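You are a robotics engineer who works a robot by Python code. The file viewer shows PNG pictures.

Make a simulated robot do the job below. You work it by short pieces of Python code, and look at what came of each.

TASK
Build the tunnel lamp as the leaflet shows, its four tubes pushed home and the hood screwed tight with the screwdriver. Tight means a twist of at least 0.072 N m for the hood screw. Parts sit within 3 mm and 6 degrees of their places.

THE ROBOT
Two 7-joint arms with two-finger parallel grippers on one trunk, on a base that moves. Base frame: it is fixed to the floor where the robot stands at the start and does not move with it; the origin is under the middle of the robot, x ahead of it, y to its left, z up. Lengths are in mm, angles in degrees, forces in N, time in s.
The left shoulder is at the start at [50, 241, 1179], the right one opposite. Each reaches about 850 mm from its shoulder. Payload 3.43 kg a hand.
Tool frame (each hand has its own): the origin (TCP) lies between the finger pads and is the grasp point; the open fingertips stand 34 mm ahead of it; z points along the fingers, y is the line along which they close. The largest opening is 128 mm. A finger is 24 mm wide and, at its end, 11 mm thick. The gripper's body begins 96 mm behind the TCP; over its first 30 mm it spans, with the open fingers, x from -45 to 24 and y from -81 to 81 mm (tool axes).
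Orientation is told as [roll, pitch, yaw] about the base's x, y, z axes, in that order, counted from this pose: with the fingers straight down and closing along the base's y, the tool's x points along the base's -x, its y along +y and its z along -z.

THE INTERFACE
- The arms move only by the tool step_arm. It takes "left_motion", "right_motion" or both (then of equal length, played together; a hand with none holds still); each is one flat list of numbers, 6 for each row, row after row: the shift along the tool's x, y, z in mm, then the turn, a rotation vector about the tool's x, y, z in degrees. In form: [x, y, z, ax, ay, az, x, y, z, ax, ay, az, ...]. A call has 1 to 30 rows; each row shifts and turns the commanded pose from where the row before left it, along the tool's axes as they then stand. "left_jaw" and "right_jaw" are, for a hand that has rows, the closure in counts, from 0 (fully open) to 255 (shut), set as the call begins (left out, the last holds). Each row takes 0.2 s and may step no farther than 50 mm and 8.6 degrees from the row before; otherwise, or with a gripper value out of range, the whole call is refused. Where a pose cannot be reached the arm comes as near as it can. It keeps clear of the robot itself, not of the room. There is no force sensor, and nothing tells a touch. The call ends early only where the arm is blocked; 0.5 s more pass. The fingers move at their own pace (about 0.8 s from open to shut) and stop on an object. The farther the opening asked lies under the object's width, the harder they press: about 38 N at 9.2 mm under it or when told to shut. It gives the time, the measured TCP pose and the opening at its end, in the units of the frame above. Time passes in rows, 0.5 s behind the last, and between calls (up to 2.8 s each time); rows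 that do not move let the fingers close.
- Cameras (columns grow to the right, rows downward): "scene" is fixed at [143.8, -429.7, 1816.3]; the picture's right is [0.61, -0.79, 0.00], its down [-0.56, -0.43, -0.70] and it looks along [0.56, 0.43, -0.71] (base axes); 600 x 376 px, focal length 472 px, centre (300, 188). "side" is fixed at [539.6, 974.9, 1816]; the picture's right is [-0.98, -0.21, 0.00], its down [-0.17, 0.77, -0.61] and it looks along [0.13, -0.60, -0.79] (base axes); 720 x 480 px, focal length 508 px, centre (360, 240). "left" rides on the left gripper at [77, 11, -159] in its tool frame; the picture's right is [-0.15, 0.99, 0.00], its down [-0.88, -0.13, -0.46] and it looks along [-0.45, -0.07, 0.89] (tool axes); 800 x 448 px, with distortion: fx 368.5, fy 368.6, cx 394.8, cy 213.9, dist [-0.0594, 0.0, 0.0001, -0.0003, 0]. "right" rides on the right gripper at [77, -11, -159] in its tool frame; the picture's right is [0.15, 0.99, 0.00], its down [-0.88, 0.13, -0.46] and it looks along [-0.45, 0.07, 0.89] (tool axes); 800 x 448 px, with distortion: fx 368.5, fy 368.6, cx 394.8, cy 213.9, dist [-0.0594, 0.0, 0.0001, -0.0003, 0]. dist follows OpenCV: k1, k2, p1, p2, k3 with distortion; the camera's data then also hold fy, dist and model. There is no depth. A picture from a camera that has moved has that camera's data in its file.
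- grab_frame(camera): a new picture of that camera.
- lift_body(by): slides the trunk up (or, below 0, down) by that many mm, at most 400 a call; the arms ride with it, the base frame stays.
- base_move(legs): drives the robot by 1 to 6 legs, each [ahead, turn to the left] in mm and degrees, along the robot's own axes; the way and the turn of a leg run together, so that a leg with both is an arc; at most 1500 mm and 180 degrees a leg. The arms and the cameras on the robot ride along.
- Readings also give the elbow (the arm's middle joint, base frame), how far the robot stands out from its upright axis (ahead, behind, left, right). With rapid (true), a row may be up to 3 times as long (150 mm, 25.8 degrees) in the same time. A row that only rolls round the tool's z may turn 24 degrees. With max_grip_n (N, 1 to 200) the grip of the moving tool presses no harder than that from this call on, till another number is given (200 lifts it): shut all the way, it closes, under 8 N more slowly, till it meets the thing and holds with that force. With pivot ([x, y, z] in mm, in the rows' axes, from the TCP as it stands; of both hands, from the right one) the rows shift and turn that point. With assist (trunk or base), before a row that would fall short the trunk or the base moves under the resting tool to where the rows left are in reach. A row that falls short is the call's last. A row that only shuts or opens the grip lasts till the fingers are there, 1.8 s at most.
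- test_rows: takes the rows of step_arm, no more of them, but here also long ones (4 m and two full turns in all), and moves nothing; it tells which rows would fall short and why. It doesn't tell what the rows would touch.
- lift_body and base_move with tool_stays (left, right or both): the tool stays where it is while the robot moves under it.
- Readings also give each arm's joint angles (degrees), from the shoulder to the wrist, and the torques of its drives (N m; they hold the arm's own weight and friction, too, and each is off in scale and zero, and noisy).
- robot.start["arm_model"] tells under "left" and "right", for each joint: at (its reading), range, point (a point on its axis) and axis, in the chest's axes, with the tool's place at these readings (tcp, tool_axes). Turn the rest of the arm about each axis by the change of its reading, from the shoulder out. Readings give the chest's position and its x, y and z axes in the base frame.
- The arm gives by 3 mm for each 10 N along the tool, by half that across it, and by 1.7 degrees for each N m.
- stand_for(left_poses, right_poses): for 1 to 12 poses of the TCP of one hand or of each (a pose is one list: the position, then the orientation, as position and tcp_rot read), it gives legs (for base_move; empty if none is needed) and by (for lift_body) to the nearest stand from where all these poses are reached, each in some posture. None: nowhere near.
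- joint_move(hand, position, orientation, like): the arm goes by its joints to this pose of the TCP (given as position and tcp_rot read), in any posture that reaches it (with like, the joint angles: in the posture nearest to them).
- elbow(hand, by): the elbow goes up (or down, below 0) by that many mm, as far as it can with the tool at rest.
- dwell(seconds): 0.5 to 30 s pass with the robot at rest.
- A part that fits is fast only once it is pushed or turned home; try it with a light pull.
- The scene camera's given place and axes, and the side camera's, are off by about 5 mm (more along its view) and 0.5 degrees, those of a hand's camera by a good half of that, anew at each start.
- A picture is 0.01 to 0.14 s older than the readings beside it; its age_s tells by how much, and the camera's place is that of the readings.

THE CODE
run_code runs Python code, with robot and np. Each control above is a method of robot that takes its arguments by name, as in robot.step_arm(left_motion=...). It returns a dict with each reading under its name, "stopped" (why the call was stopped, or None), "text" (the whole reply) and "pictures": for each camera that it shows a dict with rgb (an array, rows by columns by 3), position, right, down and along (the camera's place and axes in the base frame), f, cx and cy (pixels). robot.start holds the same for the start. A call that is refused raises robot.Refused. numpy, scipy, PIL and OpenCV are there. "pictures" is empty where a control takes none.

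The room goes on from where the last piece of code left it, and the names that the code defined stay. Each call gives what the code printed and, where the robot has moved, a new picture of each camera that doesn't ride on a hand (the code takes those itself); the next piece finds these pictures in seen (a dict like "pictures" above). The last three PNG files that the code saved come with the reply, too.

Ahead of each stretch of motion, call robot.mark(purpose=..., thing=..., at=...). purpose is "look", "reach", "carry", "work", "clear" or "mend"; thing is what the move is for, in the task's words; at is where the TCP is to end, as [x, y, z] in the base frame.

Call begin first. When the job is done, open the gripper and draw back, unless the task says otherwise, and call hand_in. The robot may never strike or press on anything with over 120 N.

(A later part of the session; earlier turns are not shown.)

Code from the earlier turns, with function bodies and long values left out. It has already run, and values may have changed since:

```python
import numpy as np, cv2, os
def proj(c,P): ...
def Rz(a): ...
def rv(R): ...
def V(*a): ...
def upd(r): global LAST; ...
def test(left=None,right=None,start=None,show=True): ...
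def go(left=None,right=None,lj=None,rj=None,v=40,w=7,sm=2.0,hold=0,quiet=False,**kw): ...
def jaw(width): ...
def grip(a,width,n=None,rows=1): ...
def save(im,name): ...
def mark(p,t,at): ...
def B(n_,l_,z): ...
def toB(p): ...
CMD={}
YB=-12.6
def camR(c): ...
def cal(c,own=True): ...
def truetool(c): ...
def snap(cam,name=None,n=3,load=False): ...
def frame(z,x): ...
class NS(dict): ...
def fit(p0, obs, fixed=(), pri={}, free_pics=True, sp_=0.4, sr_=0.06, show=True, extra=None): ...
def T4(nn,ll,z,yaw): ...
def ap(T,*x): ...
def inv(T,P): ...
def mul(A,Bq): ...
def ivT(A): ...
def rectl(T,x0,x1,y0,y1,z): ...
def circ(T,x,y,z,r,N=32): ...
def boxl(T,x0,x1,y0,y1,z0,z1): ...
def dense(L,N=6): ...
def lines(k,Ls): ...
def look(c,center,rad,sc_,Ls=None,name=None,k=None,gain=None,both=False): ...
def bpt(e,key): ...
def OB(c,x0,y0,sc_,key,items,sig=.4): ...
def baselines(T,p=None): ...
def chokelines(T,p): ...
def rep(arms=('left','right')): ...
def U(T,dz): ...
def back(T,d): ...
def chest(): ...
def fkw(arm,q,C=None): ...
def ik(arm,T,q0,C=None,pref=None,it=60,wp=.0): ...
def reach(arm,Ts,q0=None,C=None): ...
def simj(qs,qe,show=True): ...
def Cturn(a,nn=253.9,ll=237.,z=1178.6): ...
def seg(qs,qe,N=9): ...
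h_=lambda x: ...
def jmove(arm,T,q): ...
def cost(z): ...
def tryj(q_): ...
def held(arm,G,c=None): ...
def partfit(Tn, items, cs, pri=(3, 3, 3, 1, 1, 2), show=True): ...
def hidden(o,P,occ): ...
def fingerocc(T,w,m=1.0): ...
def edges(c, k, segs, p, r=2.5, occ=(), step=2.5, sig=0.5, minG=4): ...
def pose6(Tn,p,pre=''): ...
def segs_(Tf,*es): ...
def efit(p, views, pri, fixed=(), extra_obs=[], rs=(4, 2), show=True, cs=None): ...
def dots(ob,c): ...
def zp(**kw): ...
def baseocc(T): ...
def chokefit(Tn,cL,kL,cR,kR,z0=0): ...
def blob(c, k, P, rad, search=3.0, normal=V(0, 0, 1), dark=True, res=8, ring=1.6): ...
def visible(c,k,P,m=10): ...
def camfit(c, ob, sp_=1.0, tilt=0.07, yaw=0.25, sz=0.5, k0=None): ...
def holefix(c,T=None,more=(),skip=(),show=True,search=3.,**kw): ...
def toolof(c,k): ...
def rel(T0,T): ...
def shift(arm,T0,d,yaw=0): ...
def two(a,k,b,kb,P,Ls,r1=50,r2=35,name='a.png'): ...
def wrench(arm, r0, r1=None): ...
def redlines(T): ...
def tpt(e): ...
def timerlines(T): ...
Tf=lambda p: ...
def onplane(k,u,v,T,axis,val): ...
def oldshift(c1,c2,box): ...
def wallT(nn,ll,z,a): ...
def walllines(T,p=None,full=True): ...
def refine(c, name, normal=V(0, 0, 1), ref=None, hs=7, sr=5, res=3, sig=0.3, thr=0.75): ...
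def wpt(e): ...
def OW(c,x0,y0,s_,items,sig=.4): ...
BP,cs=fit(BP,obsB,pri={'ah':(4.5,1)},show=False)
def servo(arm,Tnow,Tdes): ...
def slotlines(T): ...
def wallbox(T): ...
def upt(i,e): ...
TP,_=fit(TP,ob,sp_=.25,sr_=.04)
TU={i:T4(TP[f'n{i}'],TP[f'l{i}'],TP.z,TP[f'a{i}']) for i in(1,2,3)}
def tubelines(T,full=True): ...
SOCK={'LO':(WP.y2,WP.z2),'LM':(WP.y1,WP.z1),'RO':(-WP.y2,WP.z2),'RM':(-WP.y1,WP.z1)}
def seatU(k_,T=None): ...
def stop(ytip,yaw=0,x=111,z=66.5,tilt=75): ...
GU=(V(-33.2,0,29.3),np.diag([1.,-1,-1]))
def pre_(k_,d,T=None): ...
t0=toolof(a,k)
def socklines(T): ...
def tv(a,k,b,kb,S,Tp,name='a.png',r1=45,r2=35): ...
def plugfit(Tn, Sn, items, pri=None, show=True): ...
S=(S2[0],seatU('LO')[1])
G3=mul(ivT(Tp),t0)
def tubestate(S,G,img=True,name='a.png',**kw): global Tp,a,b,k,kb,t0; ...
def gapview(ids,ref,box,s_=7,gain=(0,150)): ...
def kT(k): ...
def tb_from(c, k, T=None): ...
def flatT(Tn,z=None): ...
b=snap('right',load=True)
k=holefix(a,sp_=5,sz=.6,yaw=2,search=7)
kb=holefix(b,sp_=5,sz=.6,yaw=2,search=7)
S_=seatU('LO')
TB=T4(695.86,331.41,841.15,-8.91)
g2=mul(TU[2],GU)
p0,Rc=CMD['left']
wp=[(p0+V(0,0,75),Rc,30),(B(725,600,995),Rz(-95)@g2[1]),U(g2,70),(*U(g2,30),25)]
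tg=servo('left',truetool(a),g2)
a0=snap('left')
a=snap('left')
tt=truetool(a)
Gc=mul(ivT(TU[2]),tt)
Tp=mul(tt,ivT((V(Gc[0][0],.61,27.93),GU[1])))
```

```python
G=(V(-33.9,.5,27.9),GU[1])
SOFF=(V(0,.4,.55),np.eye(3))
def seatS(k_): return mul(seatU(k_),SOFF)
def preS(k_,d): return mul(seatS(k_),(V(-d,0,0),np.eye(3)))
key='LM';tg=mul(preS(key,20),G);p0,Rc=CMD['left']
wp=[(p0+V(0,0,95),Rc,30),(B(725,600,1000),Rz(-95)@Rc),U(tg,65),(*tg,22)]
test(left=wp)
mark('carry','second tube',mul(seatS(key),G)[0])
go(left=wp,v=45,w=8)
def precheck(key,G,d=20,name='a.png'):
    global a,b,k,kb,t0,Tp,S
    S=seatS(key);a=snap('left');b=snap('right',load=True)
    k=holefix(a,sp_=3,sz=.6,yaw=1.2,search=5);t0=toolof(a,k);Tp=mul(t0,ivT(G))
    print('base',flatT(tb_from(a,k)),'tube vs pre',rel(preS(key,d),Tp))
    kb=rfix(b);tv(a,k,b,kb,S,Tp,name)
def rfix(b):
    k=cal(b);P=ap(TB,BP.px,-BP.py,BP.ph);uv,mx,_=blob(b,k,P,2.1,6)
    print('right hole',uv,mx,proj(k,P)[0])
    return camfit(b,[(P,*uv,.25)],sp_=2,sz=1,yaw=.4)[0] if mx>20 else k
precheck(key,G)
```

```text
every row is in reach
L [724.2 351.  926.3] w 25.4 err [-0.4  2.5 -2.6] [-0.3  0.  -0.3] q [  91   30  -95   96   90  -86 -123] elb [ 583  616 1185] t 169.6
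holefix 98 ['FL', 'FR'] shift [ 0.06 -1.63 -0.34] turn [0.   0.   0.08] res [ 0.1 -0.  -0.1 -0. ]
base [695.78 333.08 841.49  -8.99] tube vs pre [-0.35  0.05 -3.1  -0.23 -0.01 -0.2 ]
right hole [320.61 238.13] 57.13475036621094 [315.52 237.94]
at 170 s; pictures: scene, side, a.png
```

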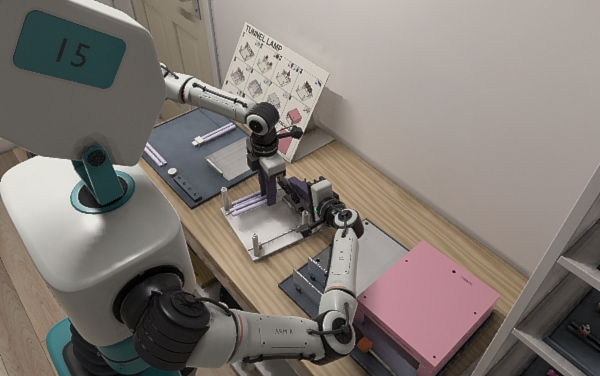

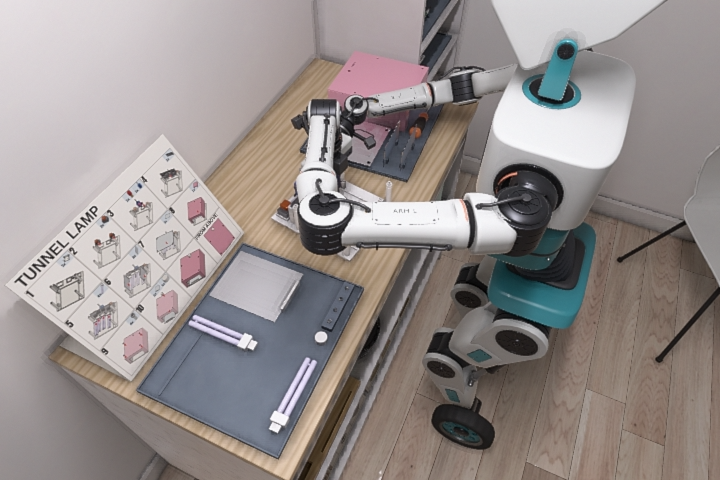

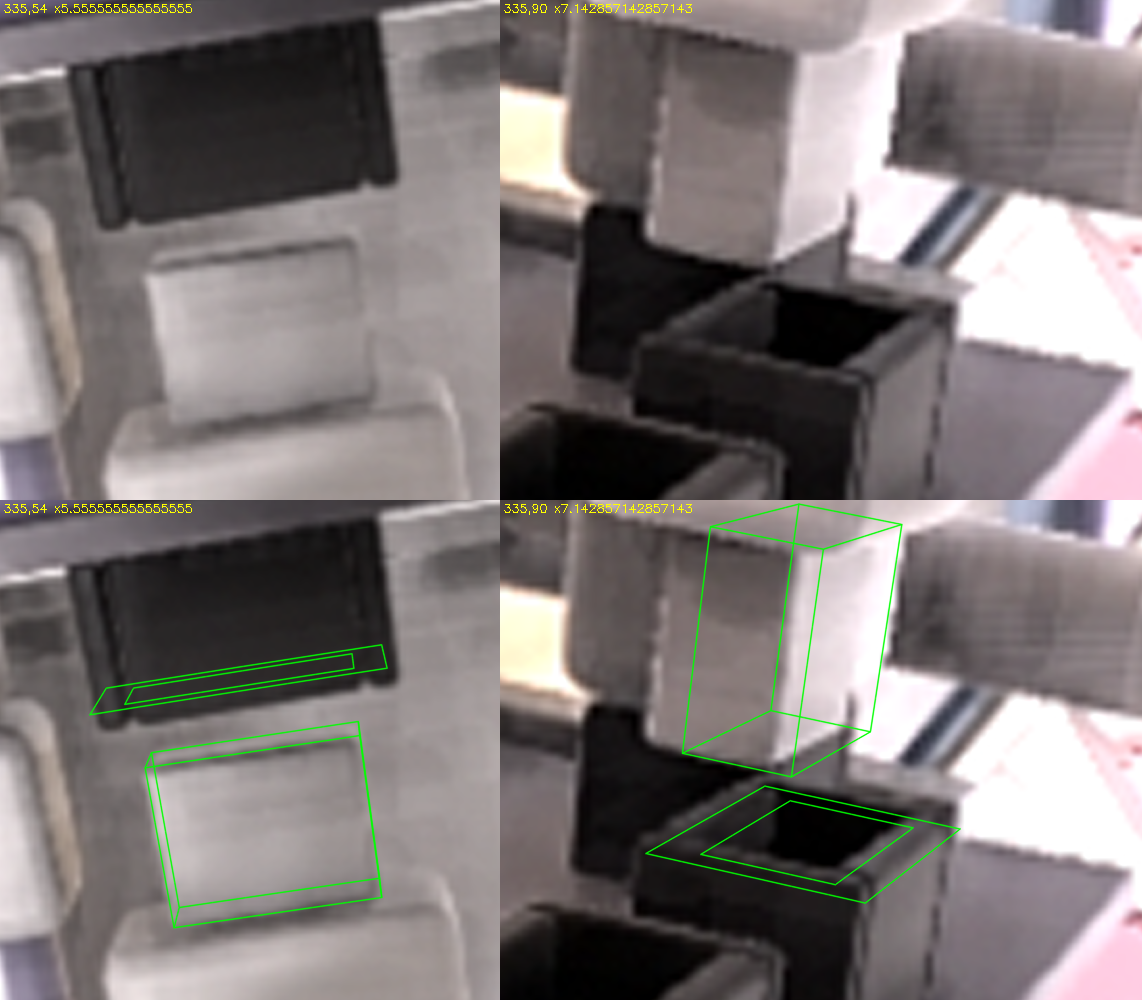

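```python
def bigs(name='a.png',sa=12,sb=14,ra=(33,30),rb=(28,26),d=4):
    P=ap(S,-d,0,0)
    A_=look(a,P,ra,sa,None,k=k,gain=(0,220));B_=look(b,P,rb,sb,None,k=kb,gain=(0,140))
    save(A_,'a.png');save(B_,'b.png')
bigs()
```

```text
at 170 s; pictures: a.png, b.png
```

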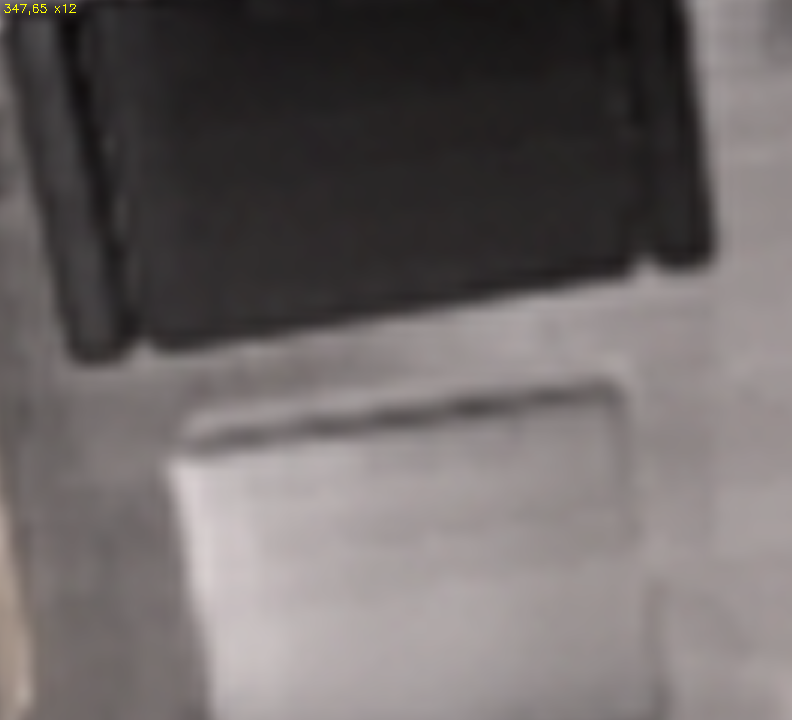

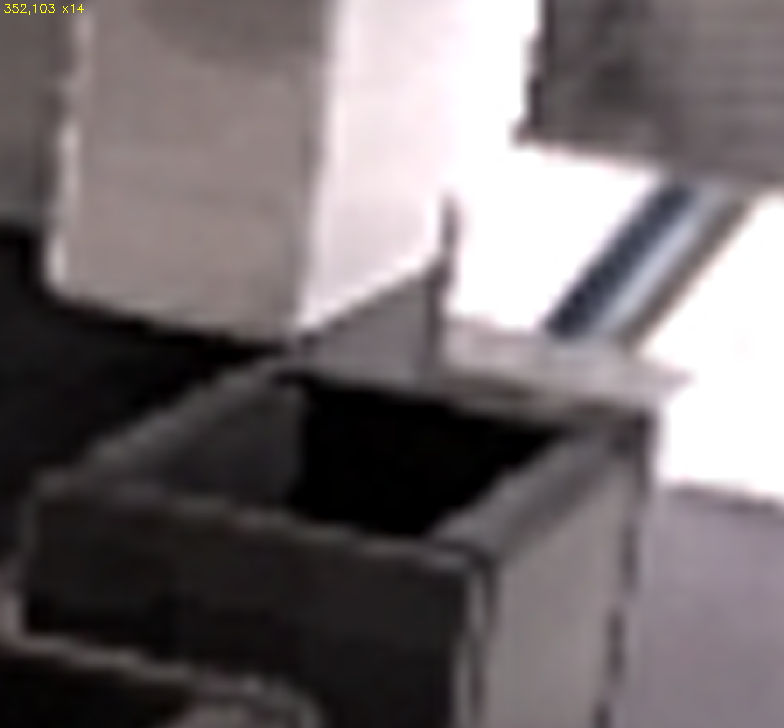

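```python
Tp2,S2=plugfit(Tp,S,[(a,k,347,65,12,[('S','0,A,Bb',66,372),('S','0,-A,Bb',720,266),('T','pl,pw,ph',163,458),('T','pl,-pw,ph',630,386)]),
 (b,kb,352,103,14,[('S','0,-A,-Bb',26,476),('S','0,-A,Bb',484,560),('S','0,A,Bb',660,402,.6),('S','0,A,-Bb',268,345,.9),('T','pl,-pw,-ph',42,296),('T','pl,-pw,ph',298,340),('T','pl,pw,ph',445,258,.6)])],pri={'z':(0,2)})
print(rel(S,S2),rel(Tp,Tp2))
tv(a,k,b,kb,S2,Tp2)
```

```text
x -0.14(0.41), y 0.13(0.18), z -2.14(0.22), u -0.48(0.75), v -0.43(0.64), w 0.28(0.48), sx -1.48(0.10), sy -0.60(0.13), sz -0.26(0.13), su -0.06(0.19), sv -0.91(0.56), sw 0.16(0.30), pl 13.99(0.39), pw 9.52(0.11), ph 4.32(0.12), A 12.60(0.11), Bb 7.60(0.11), ia 9.70(0.40), ib 4.50(0.40), bw 15.50(0.30)
  pic -1 n 4 med 0.42 big []
  pic -2 n 7 med 0.66 big [(2, 1.3)]
tip in socket frame [-5.1   0.81 -4.78] turn [-0.65  0.47 -0.07]
[-1.48 -0.6  -0.26 -0.06 -0.91  0.16] [-0.14  0.13 -2.14 -0.48 -0.43  0.28]
at 170 s; pictures: a.png
```

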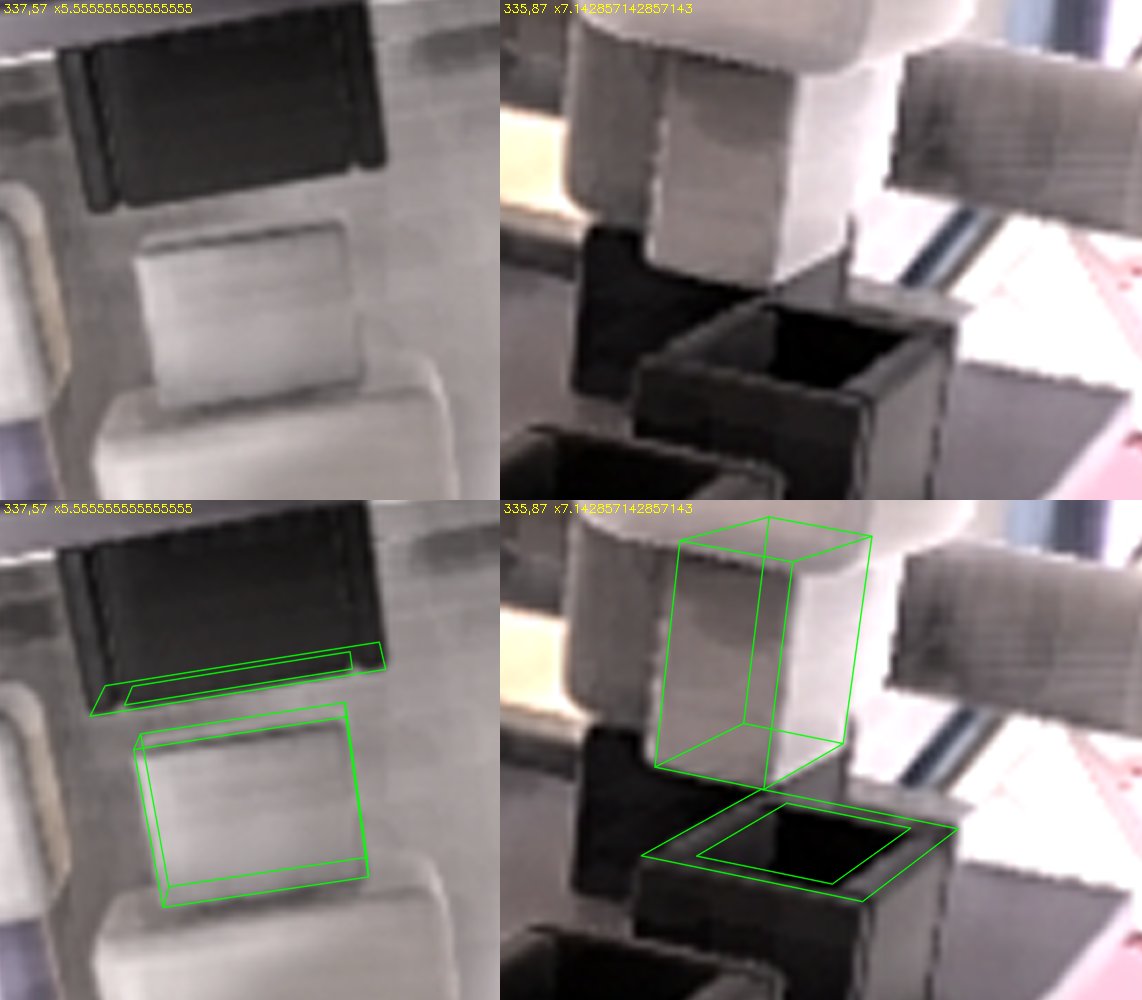

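```python
G=mul(ivT((Tp2[0]+Tp2[1]@V(14,0,0)-Tp[1]@V(14,0,0),Tp[1])),t0);print(G[0])
mark('work','second tube',mul(seatS(key),G)[0])
go(left=[shift('left',TB,(3.6,-.75,4.6))],v=5,hold=1)
r0=LAST
precheck(key,G,16.4);bigs(d=2)
```

```text
[-33.76   0.3   29.93]
L [728.9 347.3 930. ] w 25.4 err [ 0.9  0.1 -3.5] [-0.1 -0.1 -0.1] q [  92   29  -95   95   92  -85 -124] elb [ 584  611 1190] t 170.7
holefix 100 ['FL', 'FR'] shift [-0.37  0.03  0.59] turn [-0.01 -0.   -0.15] res [-0.2  0.1  0.2  0. ]
base [696.26 331.3  840.56  -8.76] tube vs pre [-0.17 -0.56  0.1  -0.1  -0.12 -0.2 ]
right hole [321.06 239.1 ] 60.86836624145508 [316.98 239.16]
at 171 s; pictures: scene, side, a.png, b.png
```

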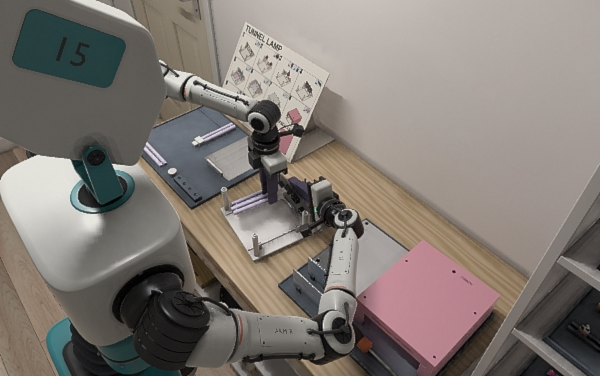

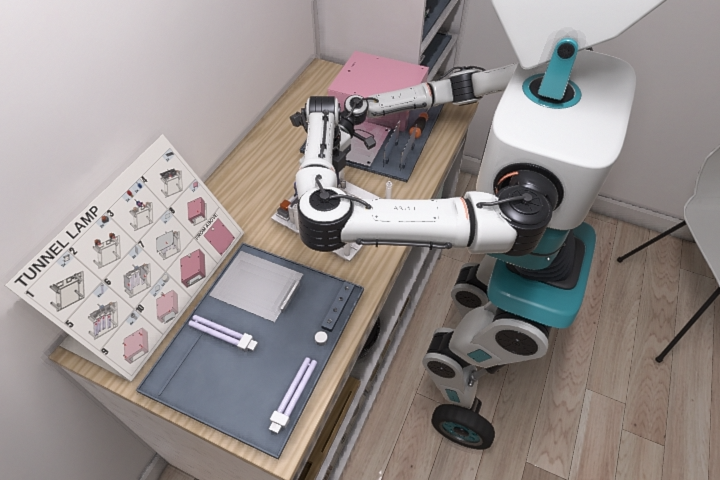

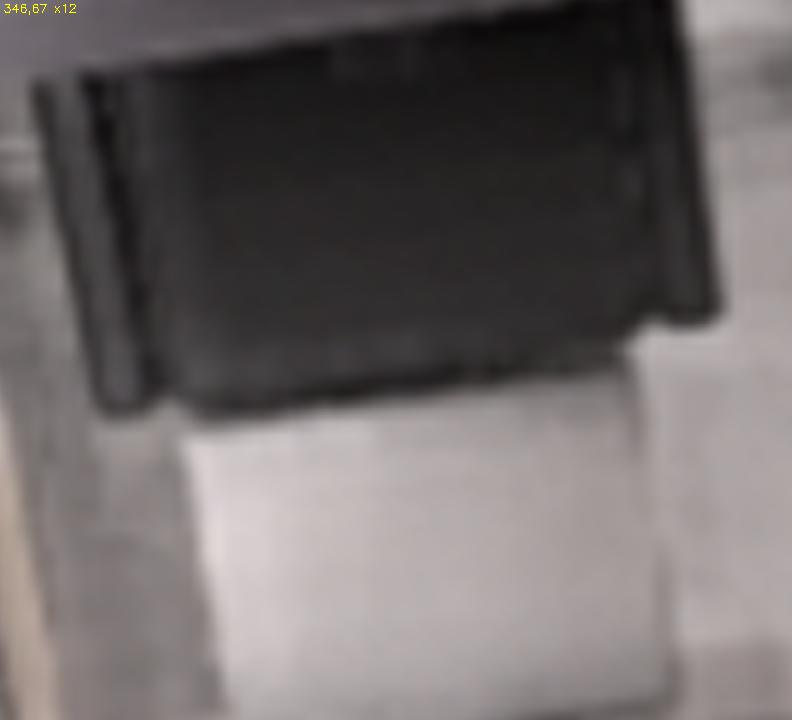

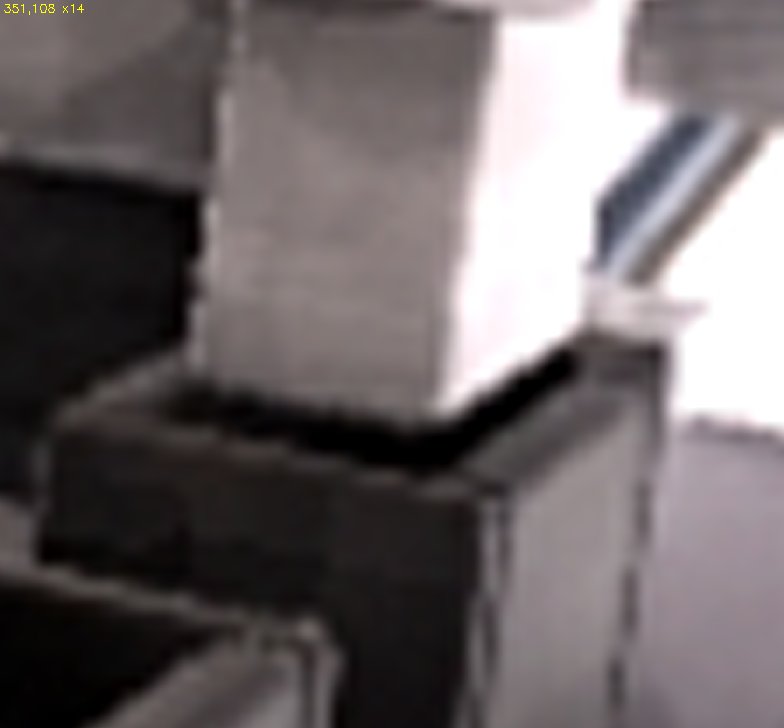

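```python
go(left=[shift('left',TB,(11,0,0))],v=4)
F=wrench('left',r0);print(F)
if F[0]>-7:
    go(left=[shift('left',TB,(17,0,0))],v=4,hold=1)
tubestate(S,G)
```

```text
L [738.  346.9 929.9] w 25.4 err [-0.9  1.4 -3.6] [-0.1  0.  -0.1] q [  92   28  -95   92   92  -86 -125] elb [ 588  607 1192] t 172.3
[-0.8  -0.8  -0.7   0.18 -0.16  0.04]
L [748.  345.7 932.1] w 25.4 err [-7.7  2.8 -1.4] [ 0.1  1.2 -0.3] q [  92   26  -95   88   93  -87 -128] elb [ 591  596 1189] t 174.1
holefix 102 ['FL', 'FR'] shift [-3.44 -0.7  -0.07] turn [ 0.   -0.    0.55] res [ 0.  0. -0. -0.]
tube [-0.61 -1.09 -0.26 -0.14  1.16  0.16] F left [-16.5    2.7    2.    -0.03  -0.12  -0.04] F right [ 9.7   0.5  -3.    0.15 -0.07  0.05]
at 174 s; pictures: scene, side, a.png
```

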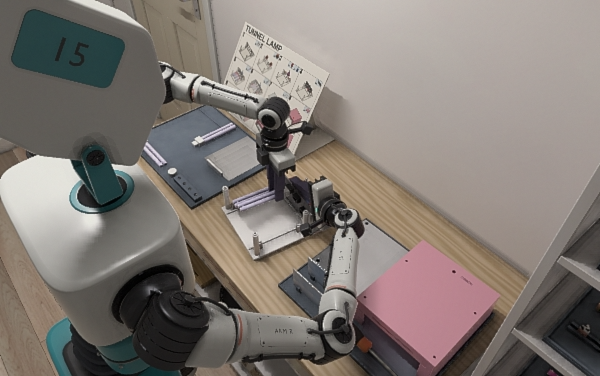

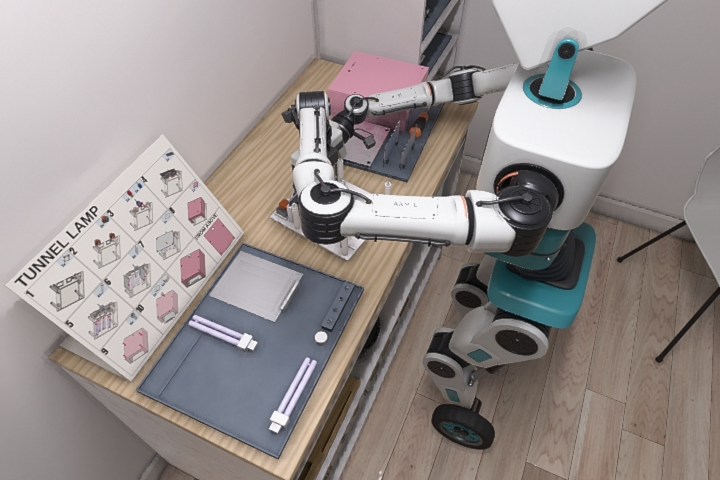

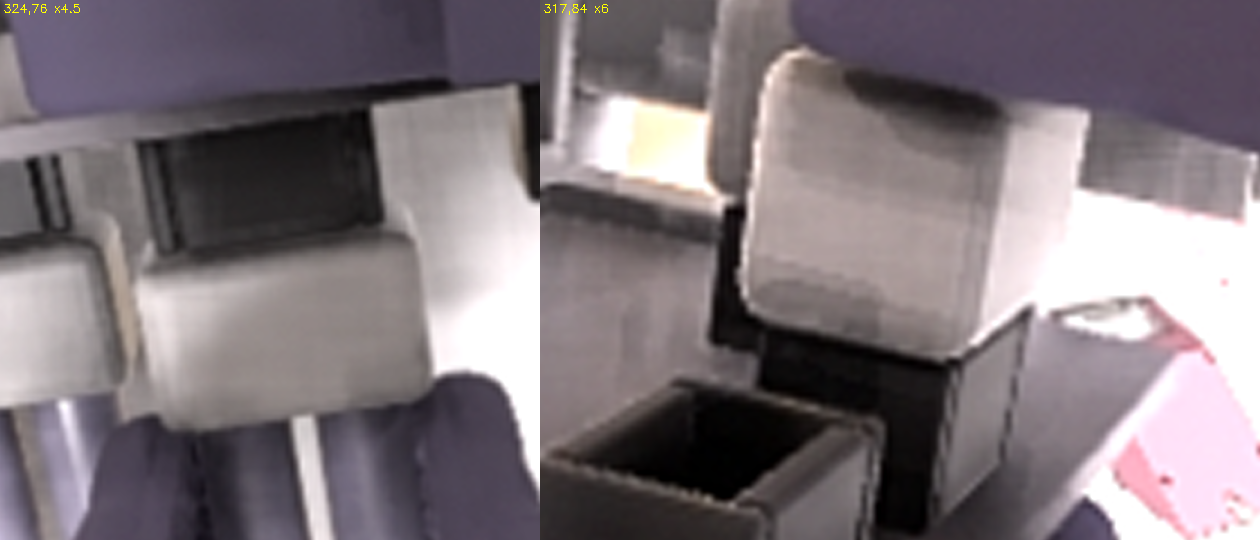

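```python
bP,kbP=b,rfix(b);aP,kP=a,k
go(left=[shift('left',TB,(-15,0,0))],v=4,hold=1)
tubestate(S,G,img=False);kb=rfix(b)
print(flatT(tb_from(a,k)))
save(np.vstack([np.hstack([look(aP,ap(S,0,0,0),(36,20),9,None,k=kP,gain=(0,220)),look(bP,ap(S,0,0,0),(36,20),9,None,k=kbP,gain=(0,150))]),np.hstack([look(a,ap(S,0,0,0),(36,20),9,None,k=k,gain=(0,220)),look(b,ap(S,0,0,0),(36,20),9,None,k=kb,gain=(0,150))])]),'a.png')
```

```text
right hole [316.58 235.13] 64.10799407958984 [307.46 227.71]
L [743.1 344.4 932.2] w 25.4 err [ 2.2 -0.8 -1.3] [-0.4 -0.5 -0.1] q [  92   28  -95   91   91  -86 -126] elb [ 588  607 1188] t 175.7
holefix 104 ['FL', 'FR'] shift [-0.55 -0.24 -0.75] turn [0.   0.   0.22] res [ 0.1 -0.  -0.1 -0. ]
tube [-1.62 -0.63  0.49 -0.25 -0.51  0.23] F left [ 5.2  -0.8  -1.2  -0.14 -0.2   0.03] F right [ 0.2   0.1   0.2  -0.08  0.04 -0.07]
right hole [320.95 238.15] 63.32067108154297 [314.85 241.45]
[696.37 331.83 841.9   -9.13]
at 176 s; pictures: scene, side, a.png
```

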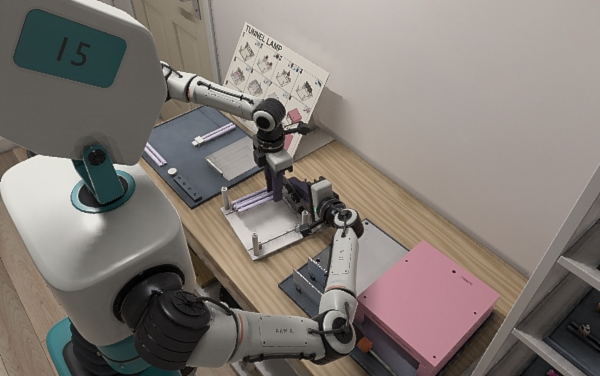

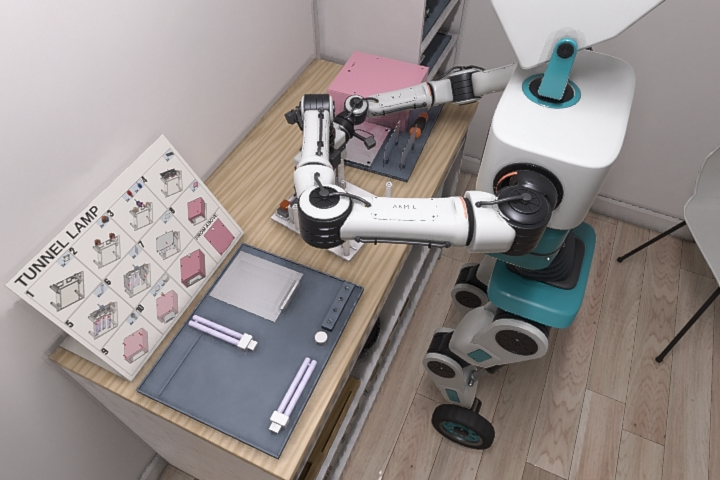

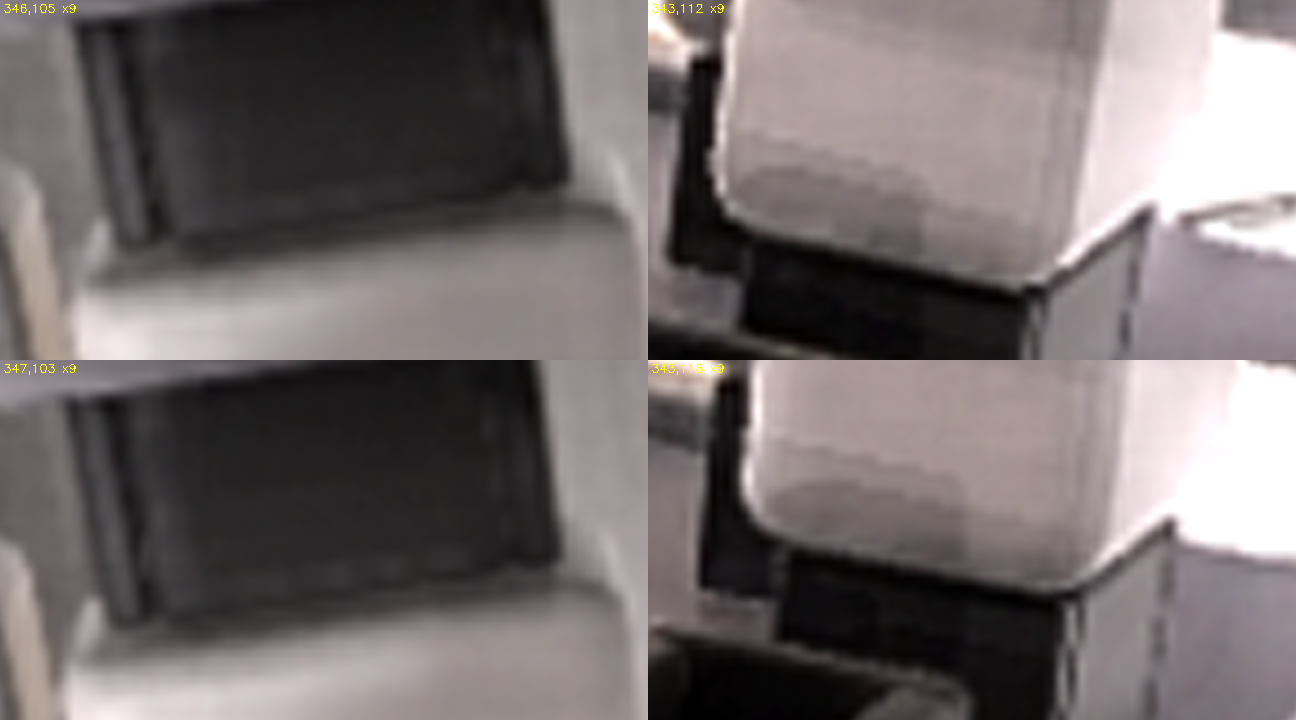

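```python
TB=T4(696.3,331.7,841.15,-9.05)
g1=mul(TU[1],GU);p0,Rc=CMD['left']
wp=[(p0+V(0,0,60),Rc,30),(B(725,580,1000),Rz(-95)@g1[1]),U(g1,70),(*U(g1,32),25)]
Gn=(V(-33.8,.3,29.5),GU[1]);tg=mul(preS('RO',20),Gn)
test(left=[(p0+V(0,0,60),Rc),U(tg,80),tg,mul(preS('RO',-10),Gn)])
test(left=wp)
mark('clear','second tube',p0+V(0,0,60))
r=grip('left',36)
mark('reach','third tube',g1[0])
go(left=wp,v=45,w=8)
a=snap('left')
print(rel(U(g1,32),truetool(a)))
save(np.hstack([a['rgb'][:,100:700],look(a,ap(TU[1],-10,0,0),56,4,tubelines(TU[1]))]),'a.png')
```

```text
every row is in reach
every row is in reach
L [739.7 345.9 930.7] w 36.7 err [-1.2  0.7 -2.8] [ 0.2 -0.1  0. ] q [  92   28  -95   92   91  -86 -125] elb [ 588  607 1188] t 176.5
L [754.4 733.5 904.9] w 36.7 err [ 0.8  0.6 -3.7] [-0.1  0.1 -0.2] q [  91   64 -100   71   93  -82    8] elb [ 460  747 1184] t 182.9
[-1.1   0.78  3.63  0.09  0.15  0.21]
at 183 s; pictures: scene, side, a.png
```

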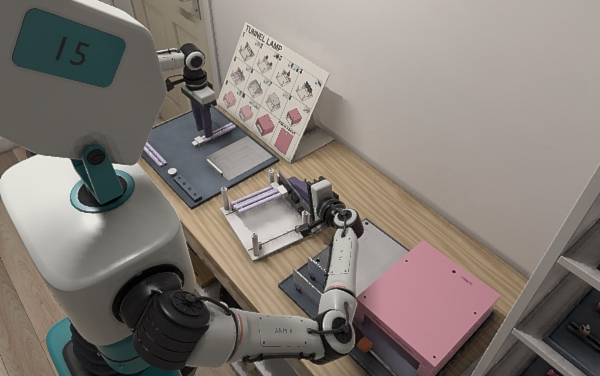

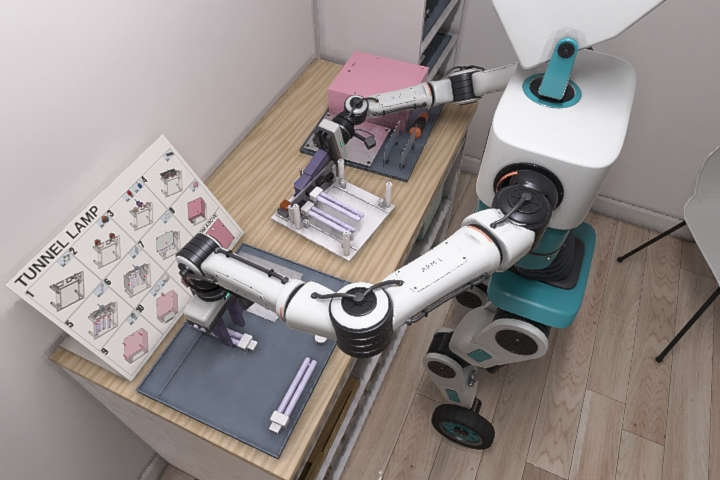

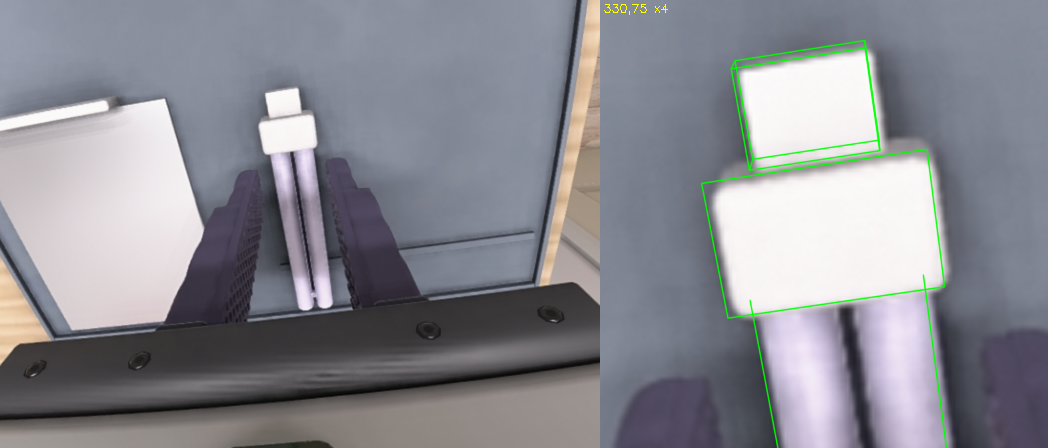

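```python
def resync(arm,c=None,T=None):
    T=T or truetool(c);CMD[arm]=(T[0].copy(),CMD[arm][1])
resync('left',a)
g1=mul(mul(TU[1],(V(0,-.6,0),np.eye(3))),GU)
go(left=[g1],lj=jaw(35),v=15)
grip('left',0,n=20)
a=snap('left');aG=a;tt=truetool(a);Gc=mul(ivT(TU[1]),tt);print('in hand',Gc[0],rv(Gc[1]@GU[1].T))
G=(V(Gc[0][0],.3,Gc[0][2]+.3),GU[1])
key='RO';tg=mul(preS(key,19.5),G);p0,Rc=CMD['left']
wp=[(p0+V(0,0,95),Rc,30),(B(725,560,1005),Rz(-95)@Rc),(tg[0]+V(0,0,110)-TB[1][:,0]*10,tg[1]),(*U(tg,50),30),(*tg,20)]
test(left=wp)
mark('carry','third tube',mul(seatS(key),G)[0])
if 24<LAST['left_grip_width']<27:
    go(left=wp,v=45,w=8)
    precheck(key,G,19.5,'c.png');bigs()
```

```text
L [753.9 731.8 876.2] w 35.4 err [ 0.4 -1.7 -0.4] [-0.1  0.1 -0.2] q [  87   64 -100   70   93  -78    8] elb [ 459  747 1171] t 184.2
L [754.  731.8 876.2] w 25.5 err [ 0.5 -1.7 -0.4] [-0.1  0.1 -0.2] q [  87   64 -100   70   93  -78    8] elb [ 459  747 1171] t 185.4
in hand [-33.82   0.06  29.16] [ 0.09 -0.09 -0.2 ]
every row is in reach
L [710.3 271.  913.8] w 25.5 err [-3.1 -0.7  1.3] [-0.  -0.1 -0. ] q [  90   18  -96   91   90  -84 -116] elb [ 605  551 1182] t 193.0
holefix 108 ['FL'] shift [-0.3  -1.76 -0.08] turn [-0.    0.   -0.22] res [ 0. -0.]
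base [696.36 333.4  841.23  -8.83] tube vs pre [-2.47 -2.56  1.18 -0.07 -0.15 -0.27]
right hole [311.21 276.54] 21.756858825683594 [316.35 240.21]
at 193 s; pictures: scene, side, c.png, a.png, b.png
```

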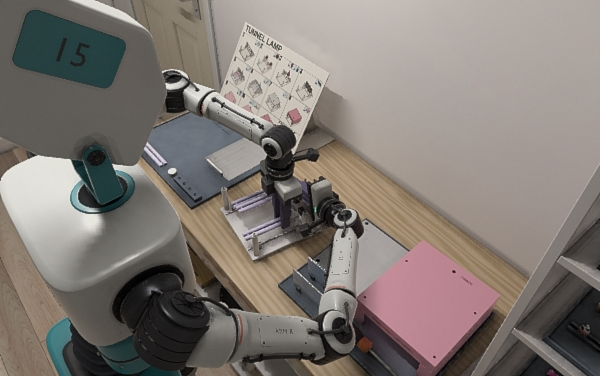

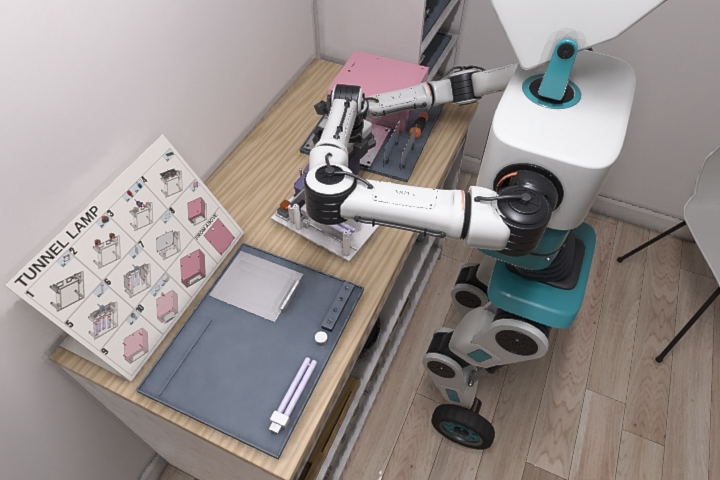

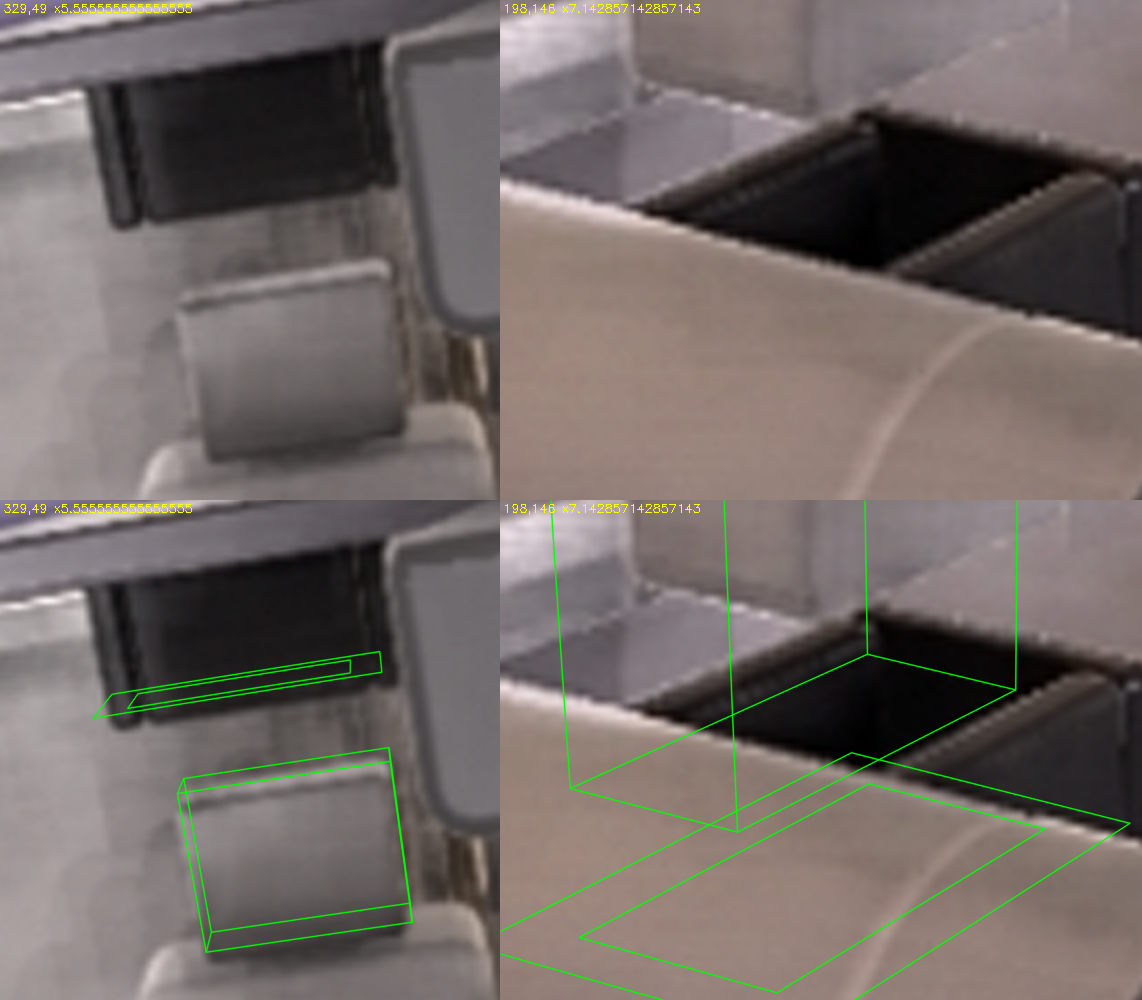

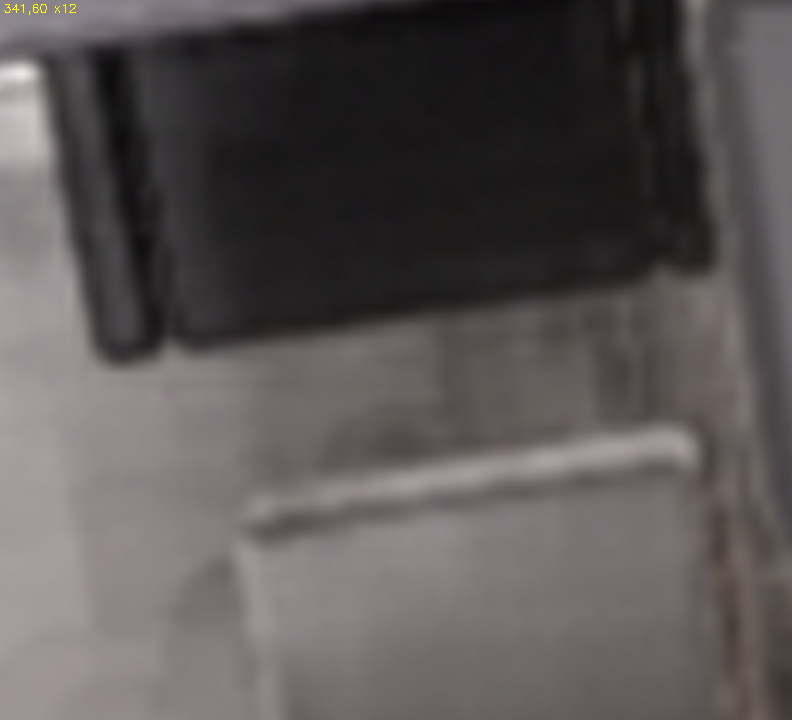

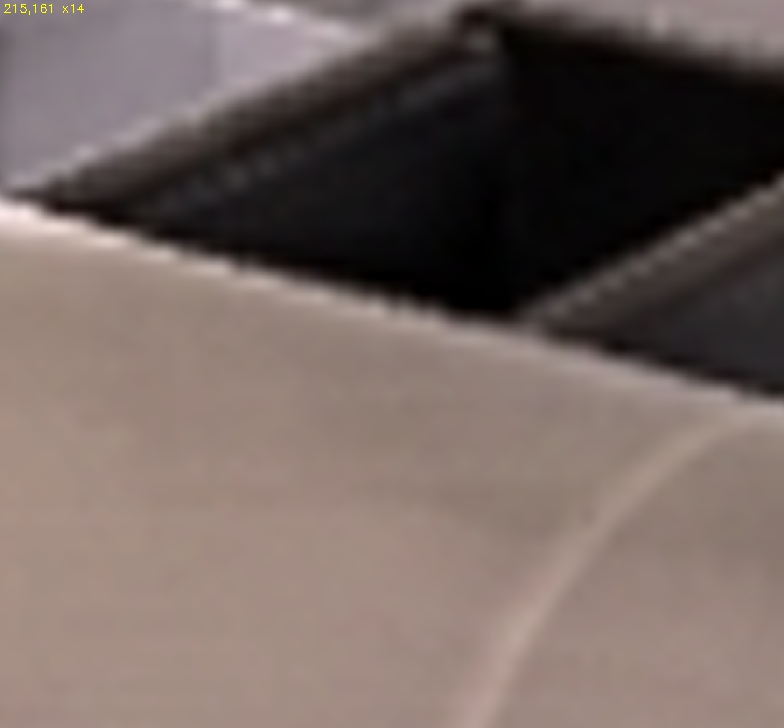

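```python
def rfix(b,uv0=(320.5,238)):
    k=cal(b);P=ap(TB,BP.px,-BP.py,BP.ph);k=camfit(b,[(P,*uv0,.25)],sp_=2,sz=1,yaw=.4)[0]
    uv,mx,_=blob(b,k,P,2.1,2.5);print('right hole',uv,mx)
    return camfit(b,[(P,*uv,.25)],sp_=2,sz=1,yaw=.4)[0] if mx>30 else k
kb=rfix(b)
save(np.vstack([a['rgb'],b['rgb']]),'c.png')
look(b,ap(S,-6,0,0),(60,45),8,None,'b.png',k=kb,gain=(0,170))
look(b,ap(S,-6,0,0),(60,45),8,tubelines(Tp,False)+socklines(S),'a.png',k=kb,gain=(0,170));
```

```text
right hole [319.93 239.97] 21.142791748046875
at 193 s; pictures: c.png, b.png, a.png
```

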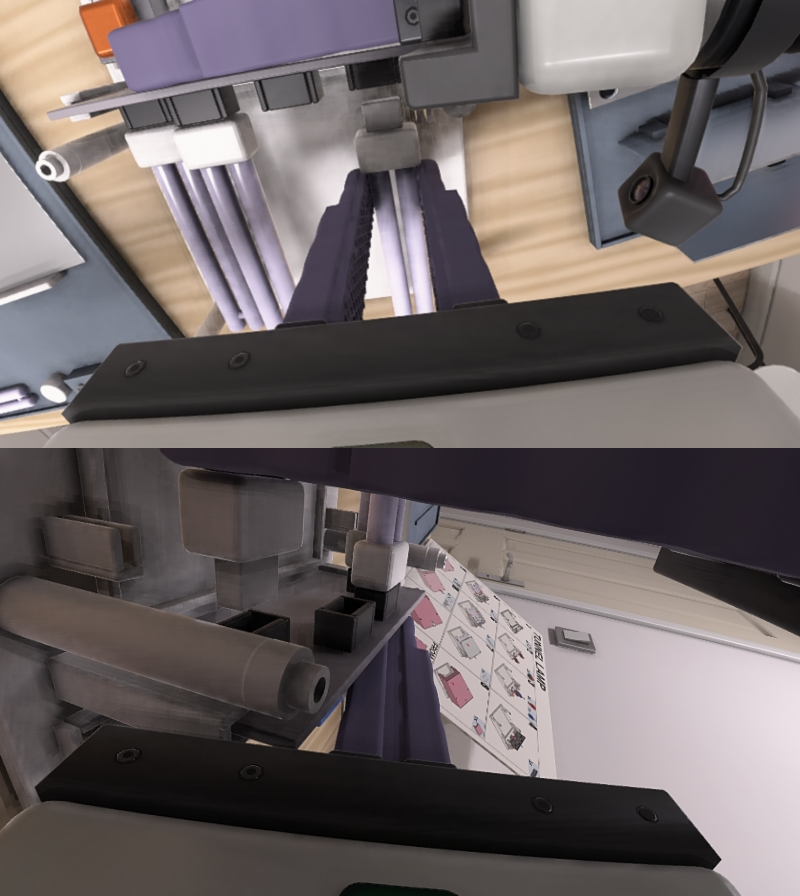

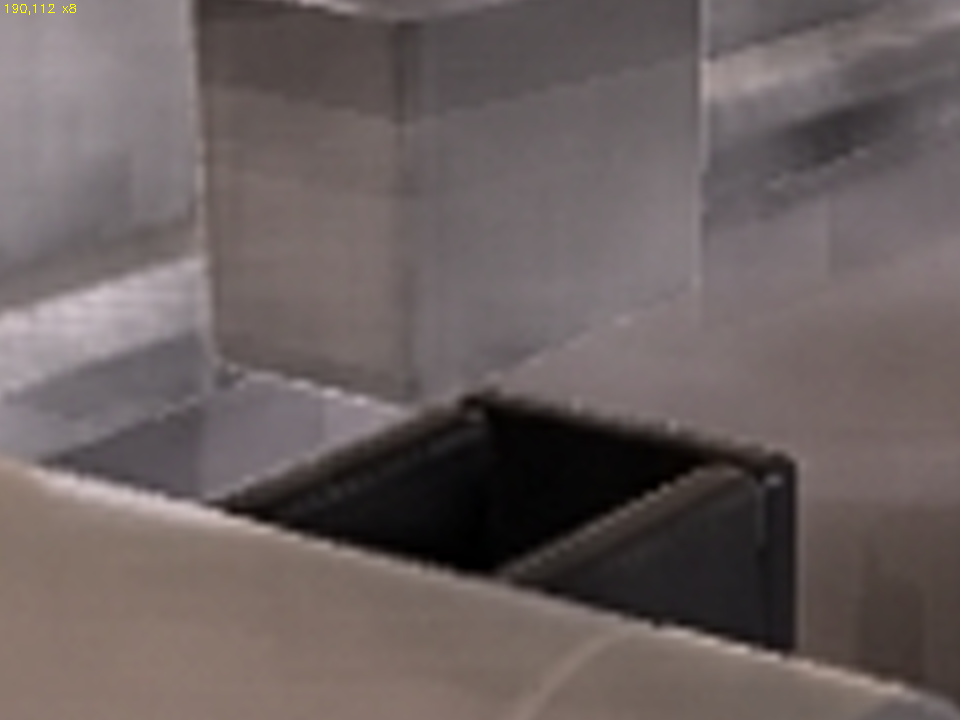

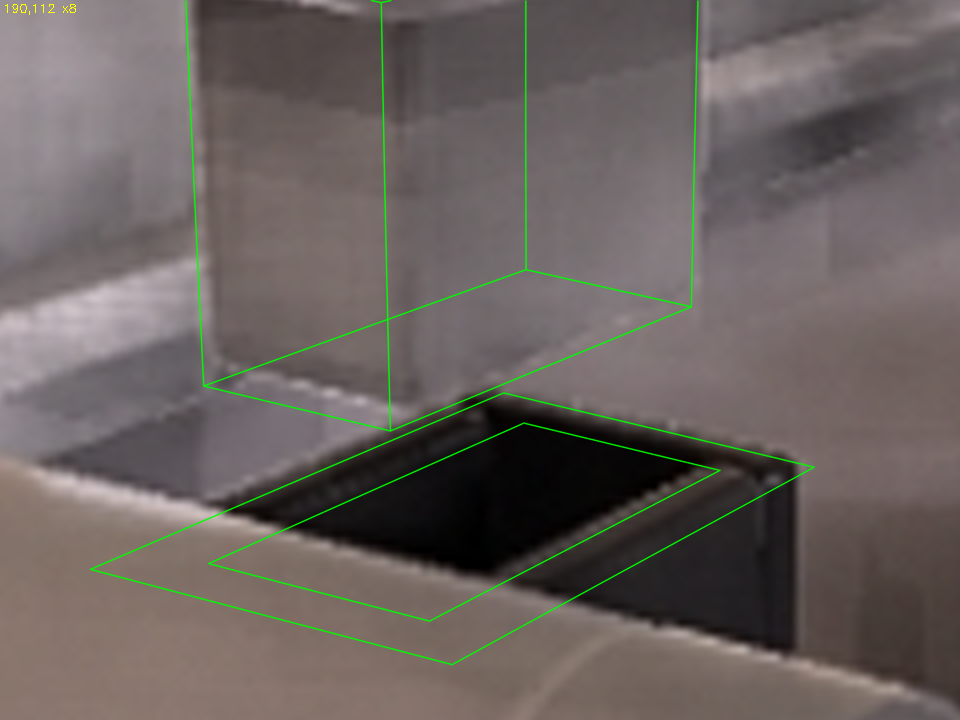

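```python
kb=rfix(b,(320,241.5))
Tp2,S2=plugfit(Tp,S,[(a,k,341,60,12,[('S','0,A,Bb',94,372),('S','0,-A,Bb',720,268),('T','pl,pw,ph',233,538),('T','pl,-pw,ph',703,464)]),
 (b,kb,190,112,8,[('S','0,A,Bb',802,457,.6),('S','0,A,-Bb',484,386,.6),('T','pl,-pw,-ph',209,367),('T','pl,-pw,ph',408,412),('T','pl,pw,ph',702,287,.6)])],pri={'z':(0,2),'sx':(-1,1)})
print(rel(S,S2),rel(Tp,Tp2))
look(b,ap(S,-6,0,0),(60,45),8,tubelines(Tp2,False)+socklines(S2),'a.png',k=kb,gain=(0,170));
```

```text
right hole [319.9  240.03] 21.335342407226562
x -1.10(0.40), y 0.22(0.16), z 0.40(0.21), u -0.66(0.62), v 0.03(0.60), w 0.04(0.41), sx -1.35(0.12), sy -1.29(0.13), sz 0.11(0.19), su 0.00(0.20), sv -0.24(0.62), sw 0.14(0.32), pl 13.96(0.39), pw 9.49(0.10), ph 3.85(0.08), A 12.47(0.11), Bb 7.44(0.12), ia 9.70(0.40), ib 4.50(0.40), bw 15.50(0.30)
  pic -1 n 4 med 0.17 big []
  pic -2 n 5 med 0.25 big []
tip in socket frame [-7.76 -1.09  1.53] turn [-0.74  0.12 -0.37]
[-1.35 -1.29  0.11  0.   -0.24  0.14] [-1.1   0.22  0.4  -0.66  0.03  0.04]
at 193 s; pictures: a.png
```

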